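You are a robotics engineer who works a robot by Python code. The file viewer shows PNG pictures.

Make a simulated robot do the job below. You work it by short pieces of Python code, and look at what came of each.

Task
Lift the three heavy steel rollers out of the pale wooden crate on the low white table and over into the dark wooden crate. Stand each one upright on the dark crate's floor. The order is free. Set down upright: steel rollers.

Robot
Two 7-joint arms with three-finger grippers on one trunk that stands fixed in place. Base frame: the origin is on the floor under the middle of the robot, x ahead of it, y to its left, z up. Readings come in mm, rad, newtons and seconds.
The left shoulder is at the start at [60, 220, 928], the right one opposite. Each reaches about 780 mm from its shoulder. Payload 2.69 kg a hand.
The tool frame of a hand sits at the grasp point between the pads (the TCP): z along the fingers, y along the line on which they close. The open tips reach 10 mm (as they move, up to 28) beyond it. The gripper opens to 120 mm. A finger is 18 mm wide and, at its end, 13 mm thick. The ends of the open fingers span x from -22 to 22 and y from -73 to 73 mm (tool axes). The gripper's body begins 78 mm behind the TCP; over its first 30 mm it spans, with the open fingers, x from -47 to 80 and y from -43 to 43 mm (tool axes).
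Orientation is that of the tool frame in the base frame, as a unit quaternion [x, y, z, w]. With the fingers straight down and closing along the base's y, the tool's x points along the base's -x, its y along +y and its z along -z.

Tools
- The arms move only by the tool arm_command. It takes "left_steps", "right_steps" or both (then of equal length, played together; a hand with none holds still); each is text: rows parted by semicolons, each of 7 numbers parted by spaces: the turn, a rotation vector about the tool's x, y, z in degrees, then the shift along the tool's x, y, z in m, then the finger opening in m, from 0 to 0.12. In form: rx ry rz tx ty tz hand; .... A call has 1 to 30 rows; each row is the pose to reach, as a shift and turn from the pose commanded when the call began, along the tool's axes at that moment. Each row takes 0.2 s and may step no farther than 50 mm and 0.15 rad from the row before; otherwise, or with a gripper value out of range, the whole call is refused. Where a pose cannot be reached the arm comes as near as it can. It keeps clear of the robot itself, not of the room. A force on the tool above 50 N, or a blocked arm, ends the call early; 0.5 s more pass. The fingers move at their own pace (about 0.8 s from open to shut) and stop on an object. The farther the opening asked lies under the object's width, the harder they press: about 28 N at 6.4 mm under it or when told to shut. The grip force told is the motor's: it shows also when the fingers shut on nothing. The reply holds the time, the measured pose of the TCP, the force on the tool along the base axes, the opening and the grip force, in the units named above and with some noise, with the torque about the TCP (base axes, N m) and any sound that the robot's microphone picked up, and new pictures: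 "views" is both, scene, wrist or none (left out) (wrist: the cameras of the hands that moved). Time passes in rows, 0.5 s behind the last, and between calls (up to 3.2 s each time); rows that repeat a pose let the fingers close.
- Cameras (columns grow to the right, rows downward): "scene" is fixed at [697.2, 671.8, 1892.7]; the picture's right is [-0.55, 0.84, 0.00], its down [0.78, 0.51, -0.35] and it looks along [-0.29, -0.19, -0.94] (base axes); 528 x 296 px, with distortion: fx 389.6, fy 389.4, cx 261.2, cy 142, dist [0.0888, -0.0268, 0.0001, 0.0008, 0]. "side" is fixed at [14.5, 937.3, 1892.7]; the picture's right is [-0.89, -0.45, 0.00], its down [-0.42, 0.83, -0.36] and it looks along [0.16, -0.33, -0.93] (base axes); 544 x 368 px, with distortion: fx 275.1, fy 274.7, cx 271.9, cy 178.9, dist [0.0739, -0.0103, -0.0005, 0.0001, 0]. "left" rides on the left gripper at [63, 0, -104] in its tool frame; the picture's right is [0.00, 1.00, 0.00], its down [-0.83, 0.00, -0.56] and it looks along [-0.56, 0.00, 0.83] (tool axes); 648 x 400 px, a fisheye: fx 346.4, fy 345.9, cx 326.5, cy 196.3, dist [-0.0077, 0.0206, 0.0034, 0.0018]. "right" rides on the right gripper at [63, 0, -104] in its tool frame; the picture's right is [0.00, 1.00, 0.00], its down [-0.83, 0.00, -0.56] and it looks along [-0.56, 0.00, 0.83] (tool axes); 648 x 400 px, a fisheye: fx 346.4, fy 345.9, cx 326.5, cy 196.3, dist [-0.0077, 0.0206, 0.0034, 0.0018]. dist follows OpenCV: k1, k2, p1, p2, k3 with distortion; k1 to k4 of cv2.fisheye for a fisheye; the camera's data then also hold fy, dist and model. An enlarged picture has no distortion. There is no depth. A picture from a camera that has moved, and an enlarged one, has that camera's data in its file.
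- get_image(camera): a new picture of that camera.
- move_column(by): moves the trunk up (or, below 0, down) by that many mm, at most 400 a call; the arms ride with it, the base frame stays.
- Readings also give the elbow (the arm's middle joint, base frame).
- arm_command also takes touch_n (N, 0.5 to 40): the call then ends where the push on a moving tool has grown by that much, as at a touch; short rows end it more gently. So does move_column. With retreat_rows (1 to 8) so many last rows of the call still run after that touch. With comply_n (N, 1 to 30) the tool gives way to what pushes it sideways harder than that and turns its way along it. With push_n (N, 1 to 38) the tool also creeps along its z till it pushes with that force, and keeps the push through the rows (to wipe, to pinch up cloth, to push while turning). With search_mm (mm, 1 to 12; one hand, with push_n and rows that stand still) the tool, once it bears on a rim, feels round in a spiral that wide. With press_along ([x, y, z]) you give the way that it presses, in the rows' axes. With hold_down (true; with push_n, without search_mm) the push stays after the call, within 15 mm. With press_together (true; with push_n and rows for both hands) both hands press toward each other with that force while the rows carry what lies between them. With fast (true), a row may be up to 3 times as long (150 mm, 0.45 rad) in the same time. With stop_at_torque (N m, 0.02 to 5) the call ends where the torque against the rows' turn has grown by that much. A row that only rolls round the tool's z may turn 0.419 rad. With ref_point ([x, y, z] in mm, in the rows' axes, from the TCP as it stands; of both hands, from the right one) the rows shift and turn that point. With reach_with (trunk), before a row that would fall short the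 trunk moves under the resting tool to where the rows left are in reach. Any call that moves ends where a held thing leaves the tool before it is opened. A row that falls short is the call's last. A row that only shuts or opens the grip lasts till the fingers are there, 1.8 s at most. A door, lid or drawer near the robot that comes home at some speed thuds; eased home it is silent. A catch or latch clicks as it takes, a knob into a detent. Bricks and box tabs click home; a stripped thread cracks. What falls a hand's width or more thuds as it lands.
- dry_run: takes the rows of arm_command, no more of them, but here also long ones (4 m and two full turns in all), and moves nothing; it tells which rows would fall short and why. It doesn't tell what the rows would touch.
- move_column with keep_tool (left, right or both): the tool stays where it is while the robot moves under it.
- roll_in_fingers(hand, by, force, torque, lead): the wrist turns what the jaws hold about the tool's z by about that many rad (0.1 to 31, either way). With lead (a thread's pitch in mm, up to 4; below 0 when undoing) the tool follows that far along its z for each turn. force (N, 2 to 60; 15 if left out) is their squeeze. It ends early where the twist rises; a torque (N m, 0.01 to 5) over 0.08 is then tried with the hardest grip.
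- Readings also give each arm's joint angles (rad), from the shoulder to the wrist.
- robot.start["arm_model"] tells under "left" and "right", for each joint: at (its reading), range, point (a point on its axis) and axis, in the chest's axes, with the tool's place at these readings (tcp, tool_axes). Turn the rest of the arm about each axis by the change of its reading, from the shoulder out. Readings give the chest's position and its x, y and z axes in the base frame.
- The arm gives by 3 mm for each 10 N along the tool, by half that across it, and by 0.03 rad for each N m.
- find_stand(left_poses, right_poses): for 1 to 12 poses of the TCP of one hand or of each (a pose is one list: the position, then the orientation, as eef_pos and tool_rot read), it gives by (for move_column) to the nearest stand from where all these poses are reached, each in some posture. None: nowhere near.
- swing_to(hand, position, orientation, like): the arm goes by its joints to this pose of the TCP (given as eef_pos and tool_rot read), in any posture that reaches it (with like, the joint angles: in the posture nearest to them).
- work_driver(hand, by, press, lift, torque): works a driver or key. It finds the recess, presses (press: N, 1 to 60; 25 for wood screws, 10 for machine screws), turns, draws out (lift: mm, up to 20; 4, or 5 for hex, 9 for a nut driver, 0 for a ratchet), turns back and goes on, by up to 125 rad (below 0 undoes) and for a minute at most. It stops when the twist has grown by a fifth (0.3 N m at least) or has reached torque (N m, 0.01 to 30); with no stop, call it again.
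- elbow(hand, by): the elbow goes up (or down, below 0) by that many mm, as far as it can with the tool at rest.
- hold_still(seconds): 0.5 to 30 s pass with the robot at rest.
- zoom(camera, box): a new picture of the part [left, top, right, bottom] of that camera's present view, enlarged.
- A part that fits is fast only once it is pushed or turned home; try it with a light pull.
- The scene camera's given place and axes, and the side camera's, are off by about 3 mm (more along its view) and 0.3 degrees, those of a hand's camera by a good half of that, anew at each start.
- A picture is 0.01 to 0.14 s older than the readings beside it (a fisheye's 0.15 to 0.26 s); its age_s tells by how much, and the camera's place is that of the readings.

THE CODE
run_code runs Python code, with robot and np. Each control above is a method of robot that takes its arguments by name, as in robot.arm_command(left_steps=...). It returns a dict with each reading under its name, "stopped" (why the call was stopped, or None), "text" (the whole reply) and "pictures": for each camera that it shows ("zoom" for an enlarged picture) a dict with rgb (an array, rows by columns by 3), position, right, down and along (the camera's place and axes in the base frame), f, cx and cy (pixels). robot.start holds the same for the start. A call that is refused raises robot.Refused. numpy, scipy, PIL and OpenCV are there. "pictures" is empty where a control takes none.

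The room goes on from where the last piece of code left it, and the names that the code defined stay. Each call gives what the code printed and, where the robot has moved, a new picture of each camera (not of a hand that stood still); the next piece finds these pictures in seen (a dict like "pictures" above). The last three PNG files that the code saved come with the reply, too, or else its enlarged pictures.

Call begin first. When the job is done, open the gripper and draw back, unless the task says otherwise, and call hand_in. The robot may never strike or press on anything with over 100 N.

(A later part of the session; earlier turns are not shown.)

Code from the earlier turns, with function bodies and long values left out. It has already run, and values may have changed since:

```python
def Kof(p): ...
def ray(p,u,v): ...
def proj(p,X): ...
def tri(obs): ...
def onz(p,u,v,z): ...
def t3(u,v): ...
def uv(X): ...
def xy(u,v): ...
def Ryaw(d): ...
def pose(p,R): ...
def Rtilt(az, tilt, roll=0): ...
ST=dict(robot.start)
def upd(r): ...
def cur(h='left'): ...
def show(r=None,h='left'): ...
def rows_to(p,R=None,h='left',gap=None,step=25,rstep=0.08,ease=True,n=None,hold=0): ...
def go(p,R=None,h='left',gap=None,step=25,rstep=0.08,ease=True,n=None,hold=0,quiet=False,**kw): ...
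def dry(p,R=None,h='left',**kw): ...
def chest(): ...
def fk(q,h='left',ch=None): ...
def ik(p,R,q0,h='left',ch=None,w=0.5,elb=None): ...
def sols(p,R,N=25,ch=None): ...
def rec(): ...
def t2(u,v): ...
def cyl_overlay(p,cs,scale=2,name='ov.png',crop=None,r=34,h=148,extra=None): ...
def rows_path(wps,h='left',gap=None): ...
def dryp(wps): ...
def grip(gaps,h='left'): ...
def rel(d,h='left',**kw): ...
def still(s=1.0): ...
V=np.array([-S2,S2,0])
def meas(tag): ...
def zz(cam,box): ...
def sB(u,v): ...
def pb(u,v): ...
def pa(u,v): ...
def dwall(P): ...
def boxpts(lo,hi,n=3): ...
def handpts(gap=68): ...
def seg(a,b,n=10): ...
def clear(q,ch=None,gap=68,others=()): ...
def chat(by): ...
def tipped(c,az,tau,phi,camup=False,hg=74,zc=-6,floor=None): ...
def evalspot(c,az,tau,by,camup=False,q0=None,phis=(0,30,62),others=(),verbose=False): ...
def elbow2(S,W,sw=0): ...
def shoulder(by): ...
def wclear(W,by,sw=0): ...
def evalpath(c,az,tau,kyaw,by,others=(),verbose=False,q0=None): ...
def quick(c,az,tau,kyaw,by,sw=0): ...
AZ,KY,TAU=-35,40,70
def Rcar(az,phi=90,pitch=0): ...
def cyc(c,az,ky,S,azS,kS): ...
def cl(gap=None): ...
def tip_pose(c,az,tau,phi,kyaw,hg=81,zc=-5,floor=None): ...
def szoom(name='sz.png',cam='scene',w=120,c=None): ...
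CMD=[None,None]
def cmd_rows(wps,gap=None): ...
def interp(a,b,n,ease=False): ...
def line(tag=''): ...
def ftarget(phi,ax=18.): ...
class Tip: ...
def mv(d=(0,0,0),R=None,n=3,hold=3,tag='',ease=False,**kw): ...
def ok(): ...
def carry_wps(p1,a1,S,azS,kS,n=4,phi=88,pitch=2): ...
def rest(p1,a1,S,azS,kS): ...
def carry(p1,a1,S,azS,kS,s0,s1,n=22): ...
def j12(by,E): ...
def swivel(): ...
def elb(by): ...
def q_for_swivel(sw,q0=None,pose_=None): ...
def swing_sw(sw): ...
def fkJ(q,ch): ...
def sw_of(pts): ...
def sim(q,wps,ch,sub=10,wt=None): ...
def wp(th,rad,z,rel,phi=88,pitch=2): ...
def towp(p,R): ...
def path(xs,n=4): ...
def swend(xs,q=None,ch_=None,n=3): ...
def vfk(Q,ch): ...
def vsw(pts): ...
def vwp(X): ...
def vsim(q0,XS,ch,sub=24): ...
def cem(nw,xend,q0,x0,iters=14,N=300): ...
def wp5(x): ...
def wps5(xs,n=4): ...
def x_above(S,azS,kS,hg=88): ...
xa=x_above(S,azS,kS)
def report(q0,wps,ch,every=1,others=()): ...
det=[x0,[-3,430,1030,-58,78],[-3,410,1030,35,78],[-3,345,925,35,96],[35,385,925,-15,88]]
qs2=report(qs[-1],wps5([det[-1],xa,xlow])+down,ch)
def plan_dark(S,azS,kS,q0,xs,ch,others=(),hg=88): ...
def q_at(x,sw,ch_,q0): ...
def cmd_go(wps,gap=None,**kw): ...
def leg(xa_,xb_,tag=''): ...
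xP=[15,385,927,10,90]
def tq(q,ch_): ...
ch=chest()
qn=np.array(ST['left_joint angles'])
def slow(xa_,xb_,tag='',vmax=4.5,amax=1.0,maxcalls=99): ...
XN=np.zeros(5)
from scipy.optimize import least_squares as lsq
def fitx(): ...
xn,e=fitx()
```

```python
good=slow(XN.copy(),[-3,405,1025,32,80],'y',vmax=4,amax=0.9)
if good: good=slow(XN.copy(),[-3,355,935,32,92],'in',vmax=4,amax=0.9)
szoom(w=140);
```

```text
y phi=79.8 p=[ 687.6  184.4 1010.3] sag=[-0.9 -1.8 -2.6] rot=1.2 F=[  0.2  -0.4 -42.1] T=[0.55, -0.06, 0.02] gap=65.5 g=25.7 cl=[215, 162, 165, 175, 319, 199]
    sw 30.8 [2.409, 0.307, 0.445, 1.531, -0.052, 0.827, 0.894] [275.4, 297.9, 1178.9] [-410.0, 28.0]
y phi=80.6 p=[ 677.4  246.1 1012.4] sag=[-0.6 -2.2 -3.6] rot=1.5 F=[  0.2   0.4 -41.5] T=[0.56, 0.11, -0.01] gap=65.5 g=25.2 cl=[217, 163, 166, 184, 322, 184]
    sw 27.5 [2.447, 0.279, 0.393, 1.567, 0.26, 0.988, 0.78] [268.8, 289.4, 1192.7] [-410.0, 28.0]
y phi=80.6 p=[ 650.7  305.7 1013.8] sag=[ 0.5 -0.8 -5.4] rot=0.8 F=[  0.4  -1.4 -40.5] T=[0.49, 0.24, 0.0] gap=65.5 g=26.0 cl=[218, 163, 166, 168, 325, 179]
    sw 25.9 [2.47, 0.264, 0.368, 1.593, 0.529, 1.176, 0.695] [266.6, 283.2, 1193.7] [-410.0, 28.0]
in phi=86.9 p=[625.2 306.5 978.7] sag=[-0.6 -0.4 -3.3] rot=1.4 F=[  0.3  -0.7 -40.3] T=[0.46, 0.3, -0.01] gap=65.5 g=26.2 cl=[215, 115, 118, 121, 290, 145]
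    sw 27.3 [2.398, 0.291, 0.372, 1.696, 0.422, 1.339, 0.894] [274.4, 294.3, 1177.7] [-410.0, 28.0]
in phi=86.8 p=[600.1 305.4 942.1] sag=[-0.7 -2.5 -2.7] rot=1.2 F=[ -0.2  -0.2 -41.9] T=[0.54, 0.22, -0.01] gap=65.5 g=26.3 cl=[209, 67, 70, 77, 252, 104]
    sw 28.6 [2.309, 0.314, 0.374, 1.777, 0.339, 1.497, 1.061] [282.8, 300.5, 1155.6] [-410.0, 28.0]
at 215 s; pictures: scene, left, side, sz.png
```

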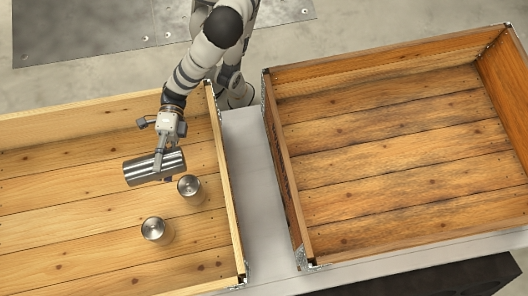

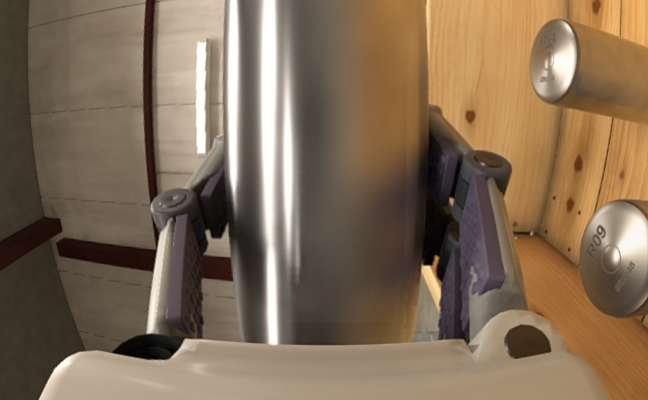

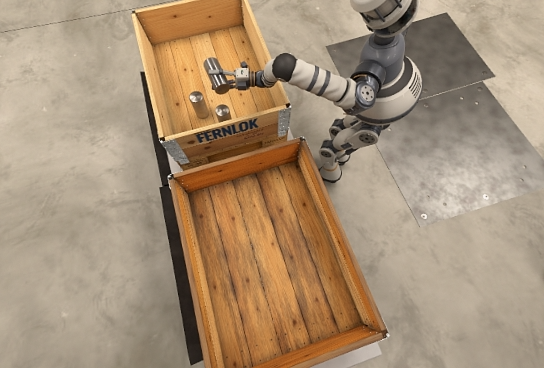

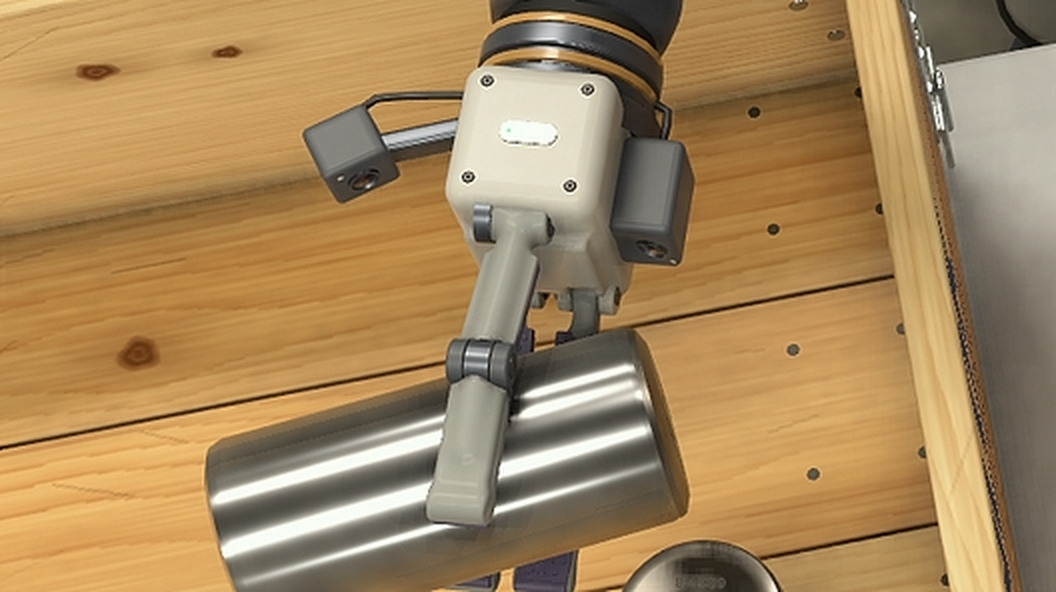

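```python
SP={'S3':xy(745,270),'S2':xy(680,420),'S1':xy(550,500)}; PL={'S3':(45,20),'S2':(85,30),'S1':(135,30)}
S=SP['S3'];azS,kS=PL['S3']; xa=x_above(S,azS,kS); xa[2]=928; print(xa)
def simcol(q,x,b0,b1):
    for b in np.linspace(b0,b1,13)[1:]: q=sim(q,[wp5(x)],chat(b),sub=2)[-1]
    return q
qn=np.array(ST['left_joint angles']); xn=XN.copy()
def downw(S,azS,kS,xa,hg=88):
    xl=xa.copy(); xl[2]=790; p66,R66=tip_pose(S,azS,TAU,66,kS,hg=hg)
    return wps5([xa,xl],3)+[(p66+[0,0,15],R66)]+[tip_pose(S,azS,TAU,ph,kS,hg=hg) for ph in (60,40,20,0)]
for thc,relc in [(-3,32),(20,15),(45,0),(62,-15)]:
    xc=np.array([thc,355 if thc<0 else 375,930,relc,90]); 
    a=sim(qn,wps5([xn,xc],4),chat(110),sub=8); q=simcol(a[-1],xc,110,50)
    b=sim(q,wps5([xc,xa],6)+downw(S,azS,kS,xa),chat(50),sub=8)
    print(thc,'sw',sw_of(fkJ(a[-1],chat(110))[2]),'->',sw_of(fkJ(q,chat(50))[2]),q.round(2).tolist(),[sw_of(fkJ(k,chat(50))[2]) for k in b],'j1',[round(k[0],2) for k in b[:6]],'j2max',max(k[1] for k in b).round(2),min(min(list(clear(k,chat(50)).values())[:4]) for k in b[6:]))
```

```text
[ 82.4 395.3 928.  -36.6  88. ]
-3 sw 27.3 -> 30.5 [2.71, 0.38, 0.38, 1.95, 0.39, 1.48, 0.93] [30.4, 31.4, 10.5, -3.0, -14.2, -25.0, -22.5, -18.7, -12.8, -7.4, -6.6, -16.8, -24.9, -33.4] j1 [np.float64(2.78), np.float64(2.89), np.float64(2.96), np.float64(2.96), np.float64(2.96), np.float64(2.96)] j2max 1.3 54
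20 sw 23.9 -> 27.5 [2.83, 0.62, 0.06, 1.85, 0.17, 1.25, 1.02] [28.4, 11.7, -0.3, -8.6, -16.7, -24.7, -22.2, -18.5, -12.5, -7.0, -6.2, -16.3, -24.3, -32.8] j1 [np.float64(2.93), np.float64(2.97), np.float64(2.96), np.float64(2.97), np.float64(2.97), np.float64(2.96)] j2max 1.31 55
45 sw 22.3 -> 4.5 [2.97, 0.59, -0.56, 1.86, -0.01, 1.14, 1.48] [-1.2, -6.2, -10.9, -15.5, -19.9, -24.6, -22.1, -18.3, -12.4, -6.9, -6.0, -16.1, -24.1, -32.6] j1 [np.float64(2.97), np.float64(2.96), np.float64(2.96), np.float64(2.96), np.float64(2.97), np.float64(2.97)] j2max 1.31 55
62 sw 16.0 -> -10.6 [2.97, 0.61, -0.93, 1.86, -0.23, 1.2, 1.84] [-12.8, -15.1, -17.3, -19.7, -22.1, -24.6, -22.2, -18.4, -12.5, -6.9, -6.1, -16.2, -24.2, -32.7] j1 [np.float64(2.97), np.float64(2.97), np.float64(2.97), np.float64(2.97), np.float64(2.97), np.float64(2.97)] j2max 1.31 55
at 215 s; pictures: none, as the robot has not moved
```

```python
good=slow(XN.copy(),[58,378,930,-12,89],'c',vmax=5,amax=1.0)
```

```text
c phi=87.3 p=[594.3 393.5 937.1] sag=[-0.3 -1.7 -6. ] rot=1.2 F=[  0.    0.4 -41.1] T=[0.52, 0.32, -0.04] gap=65.5 g=25.7 cl=[206, 50, 53, 49, 248, 101]
    sw 26.8 [2.34, 0.464, 0.253, 1.754, 0.234, 1.407, 1.094] [267.1, 343.6, 1154.0] [-410.0, 28.0]
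c phi=87.7 p=[570.5 480.5 934.9] sag=[-0.9 -0.9 -6.4] rot=1.4 F=[ -0.2   0.1 -41.1] T=[0.47, 0.31, 0.03] gap=65.5 g=26.0 cl=[204, 47, 50, 43, 245, 115]
    sw 25.5 [2.391, 0.62, 0.122, 1.735, 0.11, 1.33, 1.136] [241.3, 387.6, 1153.7] [-410.0, 28.0]
c phi=88.2 p=[531.2 562.3 928.9] sag=[ -0.4  -0.7 -10.6] rot=1.5 F=[ -0.3   0.1 -40.4] T=[0.47, 0.34, 0.0] gap=65.5 g=25.9 cl=[204, 64, 67, 52, 242, 151]
    sw 23.2 [2.475, 0.756, -0.047, 1.724, -0.003, 1.264, 1.203] [209.9, 419.9, 1152.9] [-410.0, 28.0]
c phi=88.4 p=[475.5 633.5 925.9] sag=[ -0.7  -3.  -11.8] rot=1.8 F=[  0.4   0.2 -40.1] T=[0.41, 0.41, 0.0] gap=65.5 g=25.9 cl=[204, 39, 42, 34, 238, 209]
    sw 22.4 [2.599, 0.902, -0.236, 1.716, -0.138, 1.216, 1.258] [168.5, 453.8, 1151.2] [-410.0, 28.0]
HALT
at 237 s; pictures: scene, left, side
```

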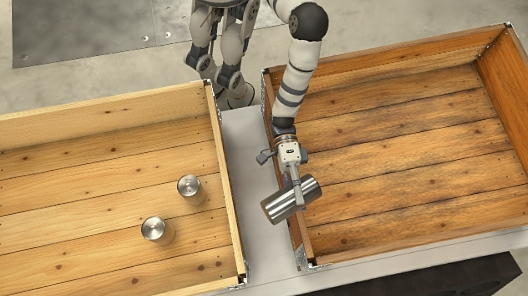

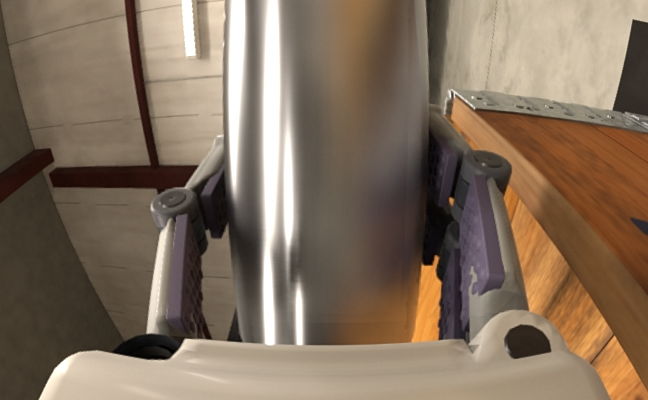

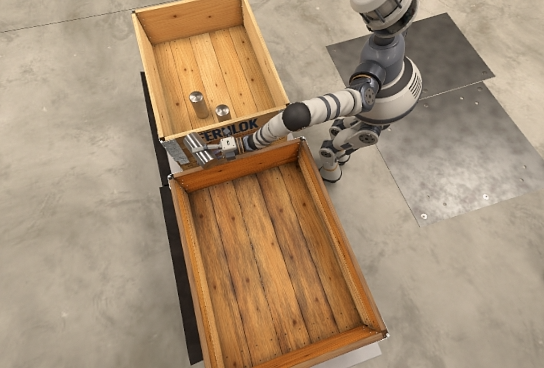

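```python
SAGMAX=22
def slow(xa_,xb_,tag='',vmax=4.5,amax=1.0,maxcalls=99):
    xa_=np.array(xa_,float);xb_=np.array(xb_,float)
    w=wps5([xa_,xb_],10); Ltot=sum(np.linalg.norm(a[0]-b[0]) for a,b in zip([wp5(xa_)]+w[:-1],w)); ang=np.degrees((wp5(xa_)[1].inv()*w[-1][1]).magnitude())
    need=max(Ltot/vmax,ang/amax); k=max(1,int(np.ceil(need/22)))
    n=int(np.clip(np.ceil(need/k)+5,10,27))
    v=np.minimum(1,np.minimum(np.arange(1,n+1),np.arange(n,0,-1))/6.); prof=np.cumsum(v)/v.sum()
    for i in range(min(k,maxcalls)):
        w=[wp5(xa_+(xb_-xa_)*(i+t)/k) for t in prof]
        cmd_go(w+[w[-1]]*3); XN[:]=xa_+(xb_-xa_)*(i+1)/k; c=line(tag); print('    sw',swivel(),ST['left_joint angles'],ST['left_elbow'],ST['trunk travel left (down, up)'])
        if not ok() or min(c.values())<15 or np.linalg.norm(cur()[0]-CMD[0])>SAGMAX: print('HALT'); return False
    return True
xc=np.array([68,380,935,-19,89.])
a=sim(ST['left_joint angles'],wps5([XN.copy(),xc],4),chest(),sub=8)
for q in a: print(q.round(2).tolist(),sw_of(fkJ(q,chest())[2]))
good=slow(XN.copy(),xc,'c',vmax=3.5,amax=0.8)
```

```text
[2.72, 0.93, -0.39, 1.72, -0.18, 1.19, 1.28] 20.4
[2.8, 0.95, -0.53, 1.73, -0.24, 1.18, 1.34] 18.2
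[2.88, 0.97, -0.67, 1.73, -0.29, 1.18, 1.41] 14.7
[2.94, 0.97, -0.82, 1.74, -0.34, 1.19, 1.5] 10.4
c phi=89.0 p=[434.2 673.8 926.2] sag=[ -1.   -1.7 -12.6] rot=1.8 F=[  0.2   0.  -40.1] T=[0.45, 0.42, -0.01] gap=65.5 g=25.7 cl=[206, 49, 52, 38, 238, 254]
    sw 20.8 [2.719, 0.967, -0.407, 1.719, -0.22, 1.189, 1.312] [143.7, 463.9, 1151.6] [-410.0, 28.0]
c phi=89.0 p=[389.6 708.8 924.9] sag=[ -0.2  -0.8 -14.9] rot=1.9 F=[ -0.2  -0.4 -41.4] T=[0.41, 0.36, 0.02] gap=65.5 g=25.4 cl=[208, 77, 80, 63, 238, 299]
    sw 3.0 [2.667, 0.845, -0.632, 1.73, -0.197, 1.232, 1.595] [162.9, 447.6, 1165.6] [-410.0, 28.0]
c phi=89.3 p=[340.1 737.4 925.2] sag=[ -0.5  -0.9 -15.7] rot=1.7 F=[ -0.1   0.1 -41.2] T=[0.39, 0.45, 0.02] gap=65.5 g=25.3 cl=[205, 114, 117, 85, 238, 346]
    sw -5.4 [2.695, 0.843, -0.808, 1.742, -0.244, 1.265, 1.74] [157.0, 451.8, 1166.6] [-410.0, 28.0]
at 253 s; pictures: scene, left, side
```

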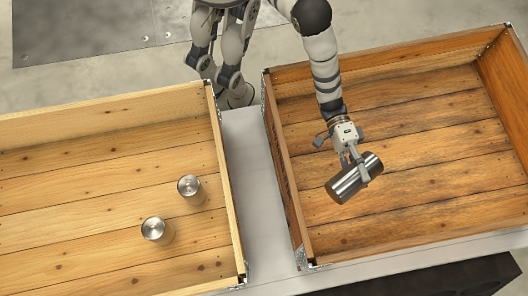

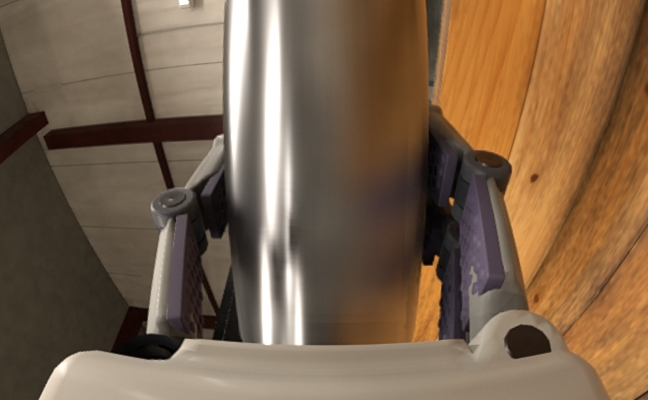

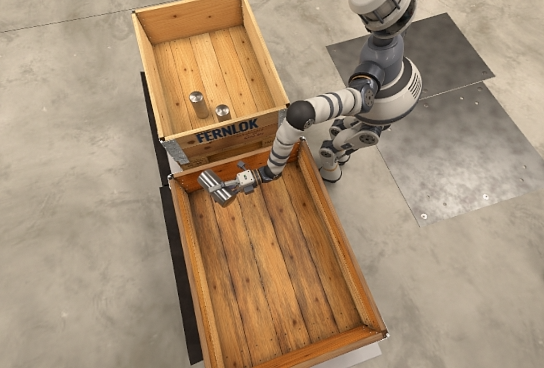

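```python
for i in range(4):
    r=upd(robot.move_column(by=-15,keep_tool='left')); line('col'); print('    sw',swivel(),ST['left_joint angles'],ST['left_elbow'],ST['trunk travel left (down, up)'],ST['stopped'])
    if not ok(): break
```

```text
col phi=89.3 p=[339.9 736.8 925.5] sag=[ -0.7  -1.5 -15.4] rot=1.9 F=[  0.7   0.1 -40.1] T=[0.4, 0.45, 0.01] gap=65.5 g=26.0 cl=[194, 115, 118, 86, 239, 347]
    sw -8.7 [2.759, 0.792, -0.871, 1.78, -0.243, 1.271, 1.798] [171.3, 440.8, 1162.7] [-395.0, 43.0] None
col phi=89.3 p=[340.  737.6 923.9] sag=[ -0.6  -0.7 -17. ] rot=1.8 F=[ -0.4  -0.1 -41.5] T=[0.37, 0.45, 0.0] gap=65.5 g=25.3 cl=[180, 114, 117, 85, 237, 346]
    sw -11.1 [2.82, 0.749, -0.923, 1.808, -0.25, 1.265, 1.843] [178.0, 434.4, 1159.5] [-380.0, 58.0] None
col phi=89.3 p=[339.6 737.9 924. ] sag=[ -1.   -0.4 -16.9] rot=1.8 F=[ -0.4  -0.5 -41.2] T=[0.37, 0.44, 0.02] gap=65.5 g=26.4 cl=[165, 114, 117, 85, 237, 347]
    sw -13.0 [2.901, 0.7, -0.984, 1.838, -0.267, 1.251, 1.888] [180.6, 426.7, 1154.6] [-365.0, 73.0] None
col phi=89.2 p=[339.7 737.9 924. ] sag=[ -0.9  -0.4 -16.9] rot=1.7 F=[  0.2  -0.8 -41.9] T=[0.35, 0.43, 0.02] gap=65.5 g=26.2 cl=[152, 113, 116, 85, 237, 346]
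    sw -15.0 [2.953, 0.653, -1.031, 1.861, -0.278, 1.241, 1.936] [190.2, 418.7, 1146.0] [-350.0, 88.0] None
at 257 s; pictures: scene, right, side
```

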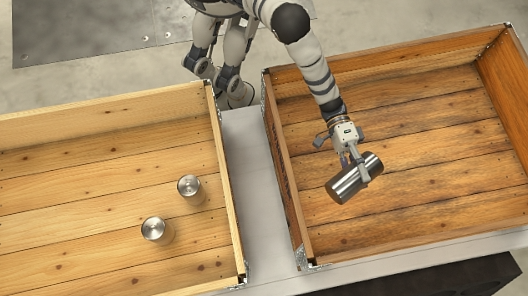

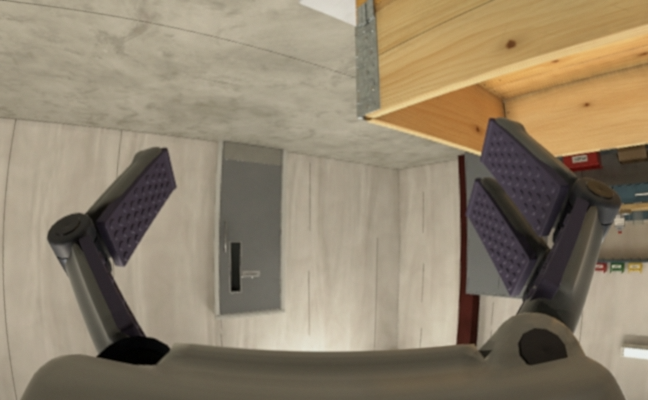

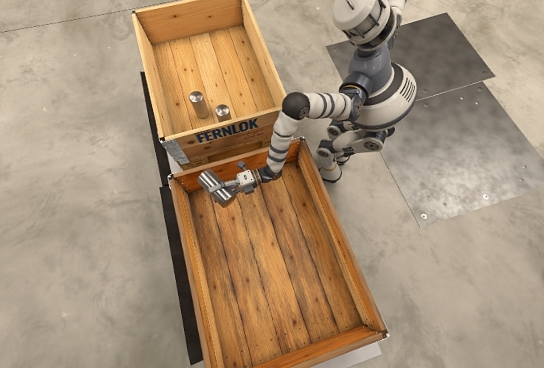

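```python
OTH=[]
xm=np.array([xa[0],xa[1],880,xa[3],88]); xl=xm.copy(); xl[2]=795
print(robot.dry_run(left_steps=cmd_rows(wps5([XN.copy(),xm,xl],2)+downw(S,azS,kS,xa)[3:]))['text'])
good=slow(XN.copy(),xm,'dn',vmax=3.5,amax=0.8) and slow(XN.copy(),xl,'dn',vmax=4,amax=0.8)
szoom(w=160);
```

```text
every row is in reach
dn phi=88.8 p=[301.9 754.9 894.6] sag=[  0.2  -1.8 -18.1] rot=1.6 F=[  0.9  -0.4 -39.8] T=[0.36, 0.42, -0.02] gap=65.5 g=25.7 cl=[134, 122, 125, 106, 208]
    sw -39.4 [2.585, 0.661, -1.124, 1.803, -0.211, 1.438, 2.281] [240.2, 420.0, 1085.9] [-350.0, 88.0]
dn phi=88.7 p=[260.3 768.  867.8] sag=[  1.   -1.5 -16.8] rot=1.6 F=[ -0.6  -0.1 -40.3] T=[0.43, 0.4, -0.02] gap=65.5 g=25.4 cl=[126, 95, 98, 143, 179]
    sw -41.0 [2.539, 0.822, -1.129, 1.731, -0.284, 1.546, 2.283] [213.2, 451.9, 1059.2] [-350.0, 88.0]
   >> ['stops so far: 3, the hardest at 55 N', 'stopped in row 23 (left hand): the force on the tool passed its limit at 54 N (the readings are from after the stop); the commanded pose is now the measured one']
dn phi=89.3 p=[259.2 766.1 787.6] sag=[0. 0. 0.] rot=0.0 F=[  0.2  -0.9 -41.8] T=[0.41, 0.41, -0.03] gap=65.5 g=25.4 cl=[96, 85, 96, 142, 100]
    sw -35.0 [2.456, 0.97, -0.913, 1.625, -0.302, 1.543, 2.145] [194.4, 472.8, 1009.0] [-339.0, 99.0]
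HALT
at 272 s; hardest force stop 54 N; pictures: scene, left, side, sz.png
```

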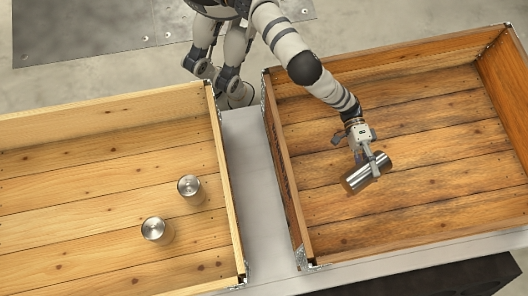

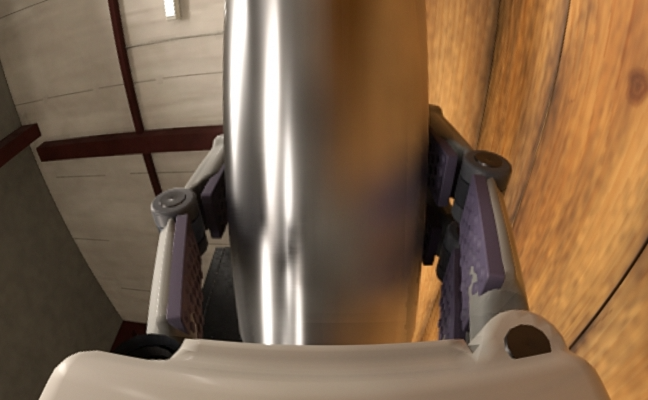

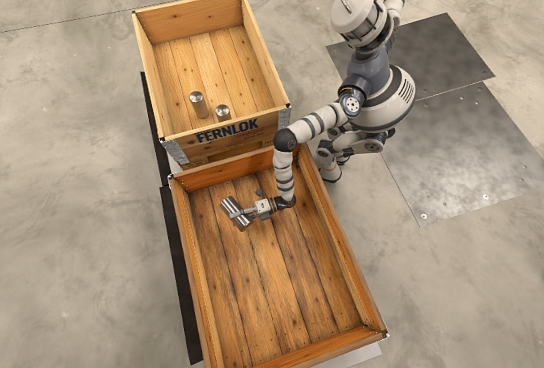

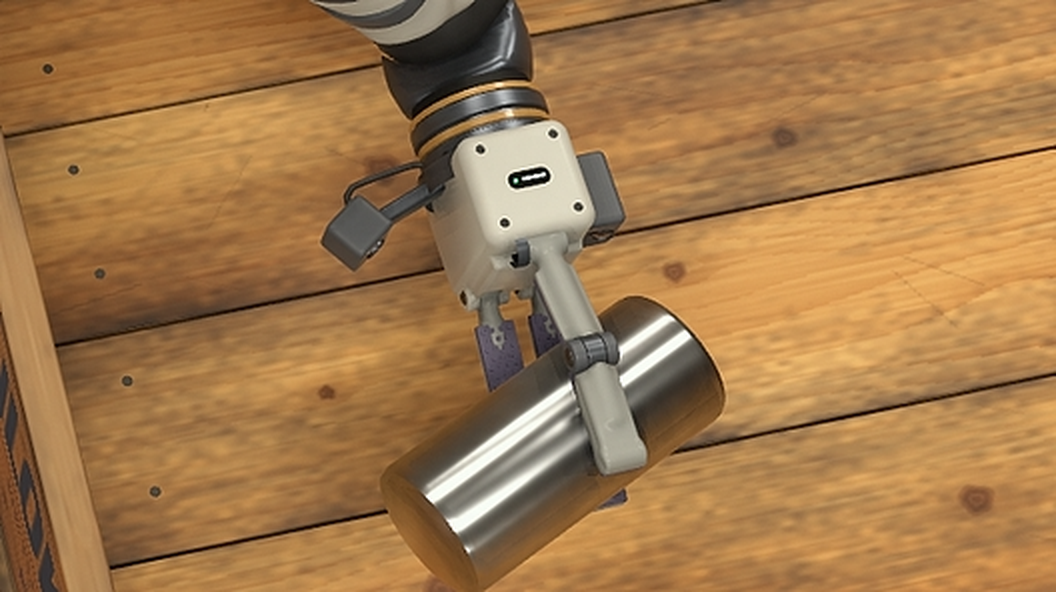

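```python
r=upd(robot.hold_still(seconds=1.0)); line('still')
HG=88
p66,R66=tip_pose(S,azS,TAU,66,kS,hg=HG); print(p66)
qq=report(ST['left_joint angles'],[(p66+[0,0,20],R66)]+[tip_pose(S,azS,TAU,ph,kS,hg=HG) for ph in (62,40,20,0)],chest())
tgt=(p66+[0,0,28],R66); st=(CMD[0].copy(),CMD[1])
mid=interp(st,tgt,2)[0]
mv(mid[0]-CMD[0],mid[1],n=20,ease=True,tag='m1')
if ok(): mv(tgt[0]-CMD[0],tgt[1],n=20,ease=True,tag='m2')
print(swivel(),ST['left_joint angles'],ST['trunk travel left (down, up)'])
```

```text
still phi=89.1 p=[259.4 766.6 787.3] sag=[ 0.2  0.5 -0.3] rot=0.3 F=[ -0.3  -0.6 -40.4] T=[0.39, 0.43, 0.0] gap=65.5 g=25.3 cl=[96, 85, 97, 141, 99]
[253.7 771.9 700.6]
   [2.19, 0.99, -0.73, 1.51, -0.26, 1.43, 1.81] sw -40.7 [253.7 771.9 720.6] [75, 82, 98, 146, 25]
   [2.12, 0.98, -0.68, 1.48, -0.25, 1.41, 1.74] sw -41.1 [258.4 770.7 704.9] [69, 76, 101, 143, 9]
   [2.14, 0.77, -0.87, 1.58, -0.22, 1.33, 1.55] sw -52.1 [288.1 760.4 722.6] [75, 52, 119, 128, 30]
   [2.08, 0.6, -0.96, 1.64, -0.18, 1.28, 1.36] sw -61.3 [316.1 744.1 728.2] [69, 26, 129, 115, 40]
   [1.98, 0.44, -1.01, 1.7, -0.09, 1.27, 1.12] sw -70.5 [339.4 721.2 723. ] [61, -5, 98, 85, 40]
m1 phi=77.6 p=[259.8 769.8 757.7] sag=[ 3.3  0.8 -0.4] rot=0.4 F=[  0.2   0.3 -40.7] T=[0.41, 0.37, -0.03] gap=65.5 g=25.6 cl=[88, 85, 99, 141, 65]
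m2 phi=66.1 p=[255.7 772.5 728.7] sag=[2.  0.6 0.1] rot=0.2 F=[ -0.4  -0.4 -41.4] T=[0.38, 0.34, 0.01] gap=65.5 g=25.8 cl=[78, 84, 99, 144, 33]
-40.9 [2.217, 0.972, -0.766, 1.529, -0.26, 1.431, 1.815] [-339.0, 99.0]
at 283 s; pictures: scene, left, side
```

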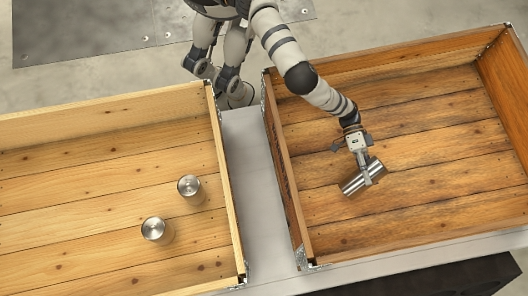

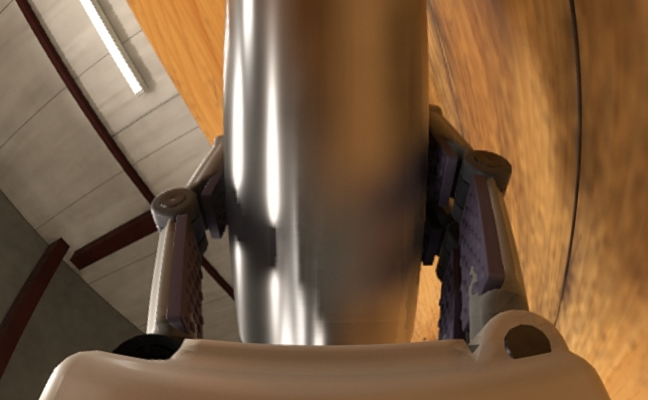

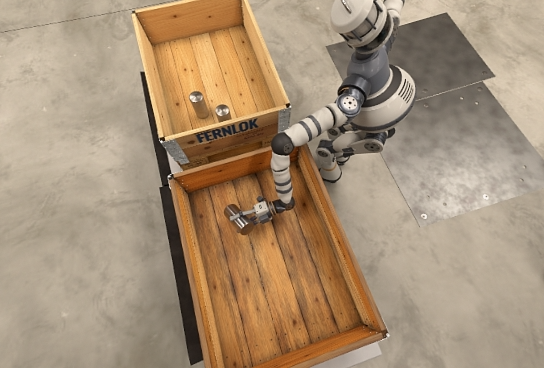

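```python
def solve_c(pxy,azcur,phi,ky,hg):
    az=azcur-ky*np.sin(np.radians(phi))/np.sin(np.radians(62))
    p,_=tip_pose(np.zeros(2),az,TAU,phi,ky,hg=hg); return pxy-p[:2],az
azc=azS+kS*np.sin(np.radians(66))/np.sin(np.radians(62))
for ky in [30,40,50]:
    c,az=solve_c(CMD[0][:2],azc,66,ky,HG); print(ky,uv(c),az)
    w=[tip_pose(c,az,TAU,ph,ky,hg=HG) for ph in (62,40,20,0)]
    report(ST['left_joint angles'],w+[(w[-1][0]+[0,0,120],w[-1][1])],chest())
```

```text
30 [739.6 270.5] 34.65345774730978
   [2.12, 0.99, -0.68, 1.47, -0.26, 1.41, 1.74] sw -41.2 [258.6 771.  704.9] [68, 77, 101, 144, 9]
   [2.12, 0.8, -0.87, 1.54, -0.26, 1.36, 1.57] sw -53.4 [289.2 761.8 722.6] [71, 56, 121, 134, 30]
   [2.04, 0.66, -0.98, 1.58, -0.26, 1.38, 1.37] sw -63.6 [316.7 743.9 728.2] [59, 34, 133, 115, 40]
   [1.93, 0.54, -1.03, 1.63, -0.19, 1.46, 1.11] sw -73.5 [335.8 717.1 723. ] [40, 5, 121, 81, 40]
   [2.16, 0.46, -1.37, 1.79, -0.4, 1.53, 1.3] sw -75.9 [335.8 717.1 843. ] [89, 80, 128, 81, 160]
40 [734.4 271.9] 24.30691549461956
   [2.12, 0.99, -0.68, 1.47, -0.27, 1.41, 1.74] sw -41.3 [258.8 771.4 704.9] [68, 77, 101, 144, 9]
   [2.09, 0.83, -0.88, 1.5, -0.31, 1.39, 1.59] sw -54.6 [290.5 763.1 722.6] [67, 59, 124, 140, 30]
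   [2.0, 0.72, -0.99, 1.5, -0.33, 1.47, 1.38] sw -65.9 [317.3 743.6 728.2] [50, 40, 137, 113, 40]
   [1.87, 0.65, -1.04, 1.51, -0.28, 1.62, 1.09] sw -76.4 [331.6 713.6 723. ] [23, 13, 136, 79, 40]
   [2.1, 0.57, -1.4, 1.67, -0.42, 1.72, 1.29] sw -79.7 [331.6 713.6 843. ] [80, 79, 150, 79, 160]
50 [729.5 274.3] 13.96037324192934
   [2.12, 0.99, -0.68, 1.46, -0.27, 1.41, 1.74] sw -41.4 [259.  771.7 704.9] [68, 78, 102, 145, 9]
   [2.07, 0.85, -0.88, 1.45, -0.35, 1.42, 1.61] sw -55.8 [291.8 764.3 722.6] [64, 62, 127, 144, 30]
   [1.96, 0.78, -0.99, 1.4, -0.39, 1.54, 1.39] sw -67.8 [317.8 743.3 728.2] [43, 44, 143, 110, 40]
   [1.8, 0.76, -1.03, 1.34, -0.37, 1.74, 1.07] sw -78.8 [326.8 711.  723. ] [15, 21, 147, 81, 40]
   [2.06, 0.69, -1.41, 1.52, -0.45, 1.87, 1.26] sw -82.3 [326.8 711.  843. ] [72, 78, 163, 81, 160]
at 283 s; pictures: none, as the robot has not moved
```

```python
def touchdown(azc,ky,phi0=66,phi=63,hg=88,start=10):
    c,az=solve_c(CMD[0][:2],azc,phi0,ky,hg)
    Tt=Tip(c,az,ky,hg=hg); p,R=Tt.nom(phi); sag=cur()[0][2]-CMD[0][2]
    mv(p+[0,0,start-sag]-CMD[0],R,n=14,ease=True,tag='near')
    for i in range(14):
        if ST['stopped'] or ST['left_contact_force'][2]>-37.5: break
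        mv([0,0,-2],n=3,tag='dn')
    Tt.phi=phi; Tt.off=CMD[0]-p; print('contact z - nominal',cur()[0][2]-p[2])
    return Tt
T=touchdown(azc,35,hg=HG)
szoom(w=140);
```

```text
near phi=62.9 p=[259.  773.  712.7] sag=[ 1.6  1.6 -1. ] rot=0.5 F=[ -0.7  -0.9 -41.3] T=[0.37, 0.38, -0.02] gap=65.9 g=25.9 cl=[71, 79, 102, 144, 17]
dn phi=62.9 p=[258.3 773.3 711.4] sag=[ 0.9  1.9 -0.3] rot=0.5 F=[ -0.3  -0.2 -40.9] T=[0.42, 0.33, -0.01] gap=65.9 g=26.1 cl=[71, 79, 103, 143, 16]
dn phi=62.9 p=[259.3 771.7 708.7] sag=[ 1.9  0.3 -1. ] rot=0.5 F=[  0.7   0.5 -40.2] T=[0.36, 0.36, 0.01] gap=65.9 g=25.7 cl=[70, 78, 103, 142, 13]
dn phi=62.9 p=[258.5 772.2 707.6] sag=[ 1.1  0.8 -0.1] rot=0.5 F=[ -0.1   0.3 -40.5] T=[0.39, 0.36, -0.01] gap=65.9 g=26.1 cl=[69, 78, 102, 143, 12]
dn phi=62.9 p=[258.3 772.1 705.2] sag=[ 0.9  0.7 -0.5] rot=0.5 F=[  1.3   0.1 -40.7] T=[0.41, 0.38, 0.01] gap=65.9 g=25.8 cl=[69, 78, 102, 143, 10]
dn phi=62.9 p=[258.7 771.9 702.1] sag=[ 1.3  0.5 -1.6] rot=0.5 F=[  0.4  -0.3 -41.1] T=[0.42, 0.34, -0.01] gap=65.9 g=26.0 cl=[68, 77, 102, 143, 8]
dn phi=63.1 p=[258.8 772.5 701.6] sag=[ 1.4  1.1 -0.1] rot=0.4 F=[  0.   -0.1 -40.7] T=[0.41, 0.35, 0.01] gap=65.9 g=25.7 cl=[66, 77, 103, 144, 5]
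dn phi=63.1 p=[259.1 770.8 700.3] sag=[ 1.7 -0.6  0.6] rot=0.5 F=[ -0.6   0.9 -38. ] T=[0.35, 0.22, 0.03] gap=65.9 g=25.4 cl=[66, 77, 102, 143, 5]
dn phi=63.7 p=[257.9 773.1 700.1] sag=[0.5 1.7 2.4] rot=0.9 F=[ -2.2   0.2 -30.7] T=[0.16, 0.03, -0.01] gap=65.9 g=25.9 cl=[65, 78, 102, 144, 5]
contact z - nominal -3.765397703773033
at 297 s; pictures: scene, left, side, sz.png
```

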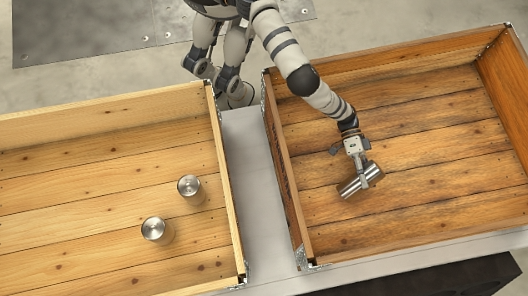

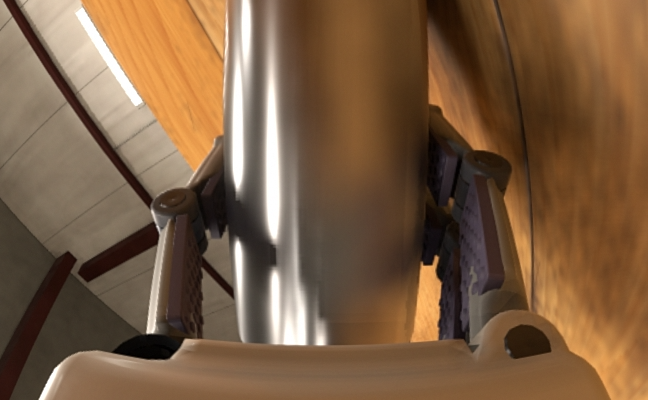

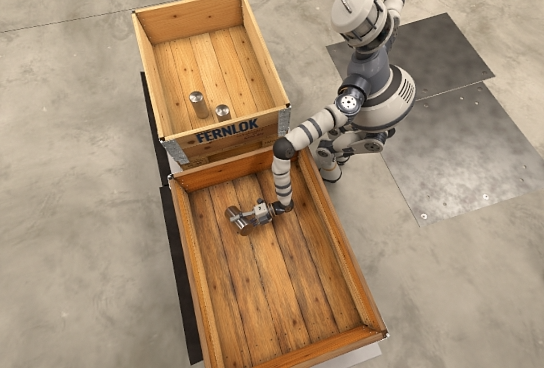

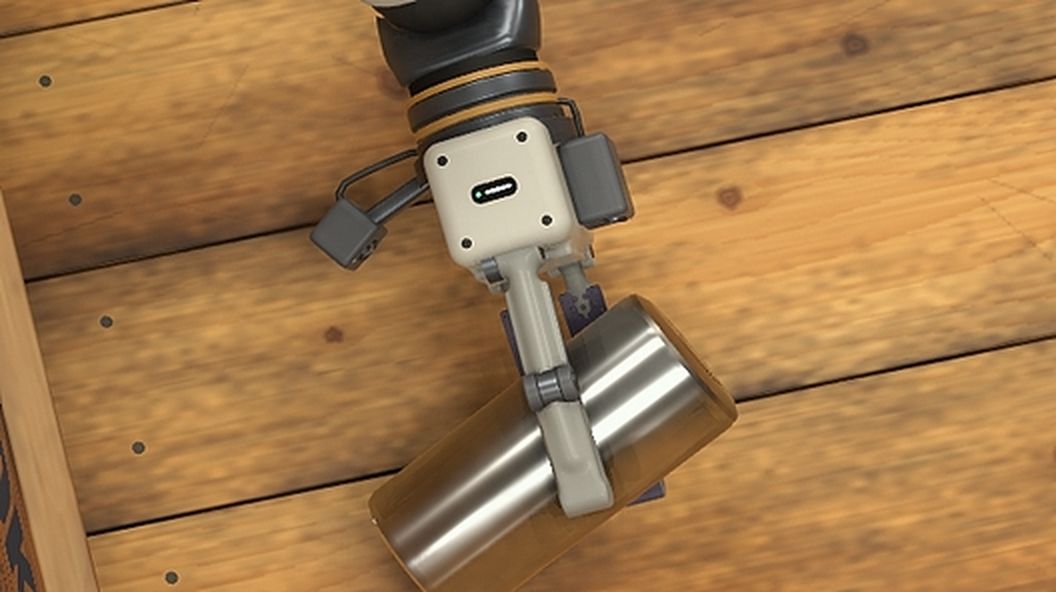

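```python
for ph in [60,56,52,48,44,40]:
    if not T.step(ph,ft=ftarget(ph,17.5)): break
print(swivel(),ST['left_joint angles'],ST['trunk travel left (down, up)'])
if not ST['stopped']: elb(25)
```

```text
[60 off=[-0.2  0.  -5.5]] phi=60.5 p=[262.2 771.7 703.6] sag=[1.1 0.9 2.1] rot=0.6 F=[ -1.7  -0.2 -33.4] T=[0.21, 0.05, -0.01] gap=65.5 g=25.2 cl=[67, 75, 104, 142, 8]
[56 off=[-0.3  0.  -5.8]] phi=56.6 p=[267.7 770.7 708.4] sag=[1.3 1.  3.4] rot=0.7 F=[ -2.1   0.6 -32.4] T=[0.22, 0.11, 0.0] gap=65.5 g=25.3 cl=[69, 71, 108, 141, 12]
[52 off=[-0.4  0.  -6.4]] phi=52.7 p=[272.9 770.4 710.5] sag=[1.  2.  2.5] rot=0.8 F=[ -3.6   0.1 -29.1] T=[0.09, 0.09, -0.09] gap=65.5 g=25.5 cl=[71, 69, 110, 140, 17]
[48 off=[-0.7  0.  -6.8]] phi=48.5 p=[278.2 766.6 715.3] sag=[ 0.8 -0.2  4.6] rot=0.7 F=[ -3.    2.3 -27.3] T=[0.24, 0.04, 0.05] gap=65.5 g=25.4 cl=[71, 66, 113, 140, 21]
[44 off=[-0.9  0.2 -7.3]] phi=44.9 p=[282.  765.7 716.8] sag=[-1.1  0.7  3.8] rot=1.0 F=[ -4.6   1.9 -20.5] T=[0.04, 0.03, -0.09] gap=65.5 g=25.4 cl=[70, 63, 117, 139, 24]
[40 off=[-1.2  0.3 -6.9]] phi=40.6 p=[290.2 763.  719.2] sag=[1.5 0.2 3.5] rot=1.0 F=[ -3.2   2.  -21.1] T=[0.13, -0.06, -0.02] gap=65.5 g=25.3 cl=[69, 59, 121, 138, 29]
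-52.7 [2.094, 0.833, -0.843, 1.494, -0.283, 1.375, 1.564] [-339.0, 99.0]
elb phi=40.6 p=[290.1 763.1 719.2] sag=[1.4 0.3 3.5] rot=1.0 F=[ -3.2   0.9 -21.2] T=[0.02, -0.02, -0.06] gap=65.5 g=25.8 cl=[70, 60, 122, 138, 29]
    sw -52.2 [2.1, 0.838, -0.841, 1.492, -0.288, 1.374, 1.56] [232.2, 448.7, 959.4] [-340.0, 98.0] None ['stops so far: 3, the hardest at 55 N']
at 306 s; pictures: scene, left, side
```

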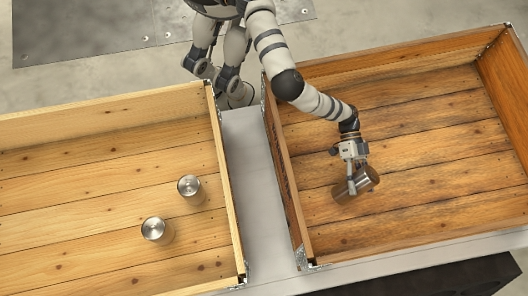

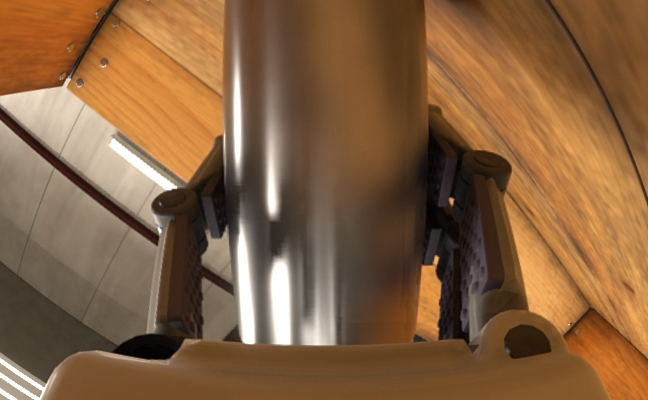

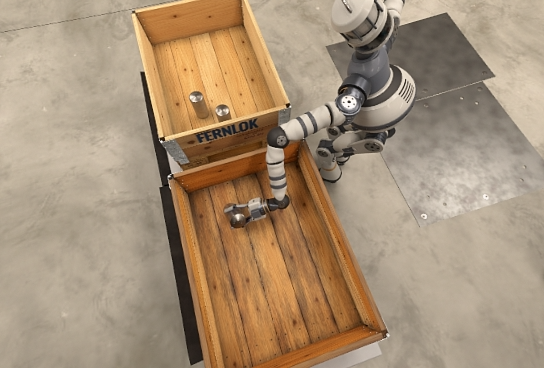

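```python
elb(70)
def preview(Tt,phis,dv=0,ch_=None,q=None):
    w=[]
    for i,ph in enumerate(phis):
        p,R=Tt.nom(ph); w.append((p+Tt.off+V*dv*(i+1)/len(phis),R))
    return report(ST['left_joint angles'] if q is None else q,w+[(w[-1][0]+[0,0,120],w[-1][1])],chest() if ch_ is None else ch_)
preview(T,[30,20,10,0]); print('slide 30'); preview(T,[30,20,10,0],30)
q=np.array(ST['left_joint angles'])
for b in np.linspace(40,75,8)[1:]: q=sim(q,[cur()],chat(b),sub=2)[-1]
print('trunk +35'); preview(T,[30,20,10,0],0,chat(75),q);
```

```text
elb phi=41.1 p=[286.4 763.9 722.7] sag=[-2.3  1.1  7. ] rot=1.3 F=[ -5.3   2.4 -11.6] T=[-0.19, -0.16, -0.07] gap=65.5 g=25.3 cl=[100, 89, 120, 140, 30]
    sw -11.0 [2.796, 1.157, -0.883, 1.504, -0.674, 1.141, 1.108] [137.2, 496.1, 1016.7] [-340.0, 98.0] None ['stops so far: 3, the hardest at 55 N']
   [2.74, 1.09, -0.87, 1.51, -0.7, 1.11, 0.97] sw -14.2 [303.  754.9 719.8] [101, 99, 129, 135, 32]
   [2.68, 1.04, -0.86, 1.52, -0.72, 1.13, 0.85] sw -17.7 [315.8 744.1 721.3] [102, 105, 134, 115, 33]
   [2.62, 1.0, -0.86, 1.54, -0.74, 1.17, 0.7] sw -21.2 [325.9 730.8 720. ] [101, 108, 135, 97, 33]
   [2.56, 0.96, -0.84, 1.56, -0.75, 1.23, 0.53] sw -24.6 [332.6 715.6 716.1] [99, 103, 132, 81, 33]
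   [2.81, 0.69, -1.21, 1.73, -0.85, 1.25, 0.78] sw -32.0 [332.6 715.6 836.1] [129, 143, 139, 81, 153]
slide 30
   [2.73, 1.11, -0.88, 1.49, -0.71, 1.11, 1.0] sw -14.8 [297.7 760.2 719.8] [100, 98, 129, 143, 32]
   [2.68, 1.07, -0.88, 1.48, -0.75, 1.13, 0.89] sw -18.8 [305.2 754.7 721.3] [100, 104, 134, 130, 33]
   [2.62, 1.04, -0.89, 1.47, -0.79, 1.17, 0.75] sw -22.6 [310.  746.7 720. ] [99, 106, 135, 119, 33]
   [2.56, 1.03, -0.88, 1.47, -0.81, 1.23, 0.59] sw -26.0 [311.4 736.8 716.1] [96, 104, 132, 111, 33]
   [2.78, 0.76, -1.27, 1.64, -0.88, 1.3, 0.85] sw -35.3 [311.4 736.8 836.1] [125, 143, 147, 111, 153]
trunk +35
   [2.64, 1.32, -0.61, 1.37, -0.79, 0.96, 0.77] sw 3.8 [303.  754.9 719.8] [128, 89, 129, 135, 32]
   [2.6, 1.27, -0.61, 1.38, -0.82, 0.97, 0.64] sw 0.9 [315.8 744.1 721.3] [132, 97, 134, 115, 33]
   [2.55, 1.23, -0.6, 1.4, -0.85, 0.99, 0.49] sw -2.0 [325.9 730.8 720. ] [133, 100, 135, 97, 33]
   [2.49, 1.2, -0.58, 1.42, -0.87, 1.04, 0.33] sw -4.6 [332.6 715.6 716.1] [132, 100, 132, 81, 33]
   [2.8, 0.85, -1.06, 1.66, -0.87, 1.11, 0.58] sw -18.1 [332.6 715.6 836.1] [170, 144, 139, 81, 153]
at 308 s; pictures: scene, side
```

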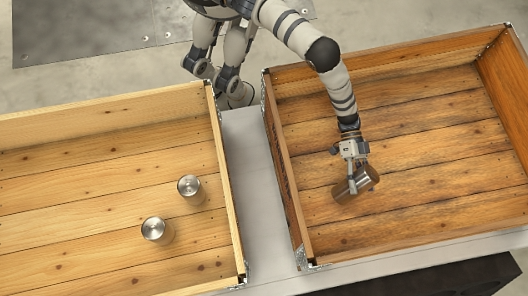

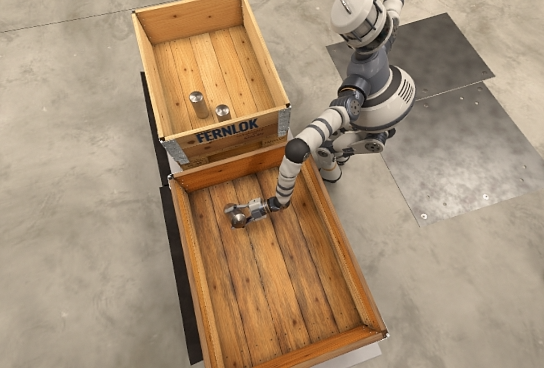

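```python
for ph in [38,34,30,25,20,15,10,6,3,0]:
    if not T.step(ph,ft=ftarget(ph,16.5)): break
szoom(w=140);
```

```text
[38 off=[-1.6  0.5 -5.5]] phi=39.0 p=[290.7 761.4 722.9] sag=[-0.5 -0.2  4.8] rot=1.2 F=[ -2.3   1.1 -14.8] T=[-0.09, -0.21, 0.02] gap=65.5 g=25.9 cl=[96, 92, 121, 139, 32]
[34 off=[-1.7  0.6 -4.8]] phi=34.6 p=[295.4 758.2 724.3] sag=[-1.4 -0.4  3.6] rot=1.0 F=[ -2.7   1.4 -14.2] T=[0.0, -0.07, 0.01] gap=65.5 g=25.3 cl=[97, 96, 124, 138, 36]
[30 off=[-1.9  0.7 -4. ]] phi=30.3 p=[303.3 754.  725.7] sag=[ 1.  -1.2  3. ] rot=0.6 F=[ -2.5   0.8 -16.3] T=[0.1, 0.09, -0.02] gap=65.5 g=25.0 cl=[98, 100, 127, 137, 37]
[25 off=[-2.1  0.7 -3.8]] phi=25.3 p=[309.4 749.3 727. ] sag=[ 0.6 -0.9  2.9] rot=0.7 F=[ -2.4   0.7 -16.2] T=[0.08, 0.13, -0.04] gap=65.5 g=25.0 cl=[98, 104, 130, 127, 38]
[20 off=[-2.3  0.8 -3.5]] phi=20.3 p=[316.2 743.4 727.4] sag=[ 1.5 -1.1  2.8] rot=0.6 F=[ -1.6   0.  -17.4] T=[0.18, 0.14, 0.01] gap=65.5 g=24.8 cl=[98, 107, 133, 116, 39]
[15 off=[-2.4  0.8 -3.6]] phi=15.2 p=[321.3 736.6 728.2] sag=[ 1.2 -1.6  3.9] rot=0.5 F=[  0.5  -1.1 -13.5] T=[0.22, 0.13, 0.01] gap=65.5 g=25.1 cl=[98, 108, 133, 107, 39]
[10 off=[-2.3  0.7 -3.1]] phi=10.2 p=[327.  730.1 726.3] sag=[ 2.2 -1.   2.5] rot=0.4 F=[  3.   -0.9 -12.7] T=[0.12, 0.2, 0.0] gap=65.5 g=25.3 cl=[97, 105, 134, 97, 40]
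[6 off=[-2.1  0.7 -2.5]] phi=6.2 p=[330.5 724.4 725.8] sag=[ 2.4 -0.8  2.6] rot=0.7 F=[  3.   -2.8 -13.4] T=[0.0, 0.2, 0.03] gap=65.5 g=25.2 cl=[96, 101, 133, 91, 40]
[3 off=[-1.9  0.5 -2.1]] phi=3.6 p=[332.9 720.1 726. ] sag=[ 2.6 -0.3  3.6] rot=0.8 F=[  4.8  -0.8 -16.5] T=[0.03, 0.1, 0.05] gap=65.5 g=25.4 cl=[95, 96, 132, 84, 40]
[0 off=[-1.6  0.4 -2.1]] phi=0.6 p=[335.7 714.4 724.9] sag=[ 3.5 -1.3  4. ] rot=1.1 F=[  6.2   1.9 -12.6] T=[-0.08, 0.08, 0.05] gap=65.5 g=25.6 cl=[94, 93, 130, 78, 40]
at 321 s; pictures: scene, left, side, sz.png
```

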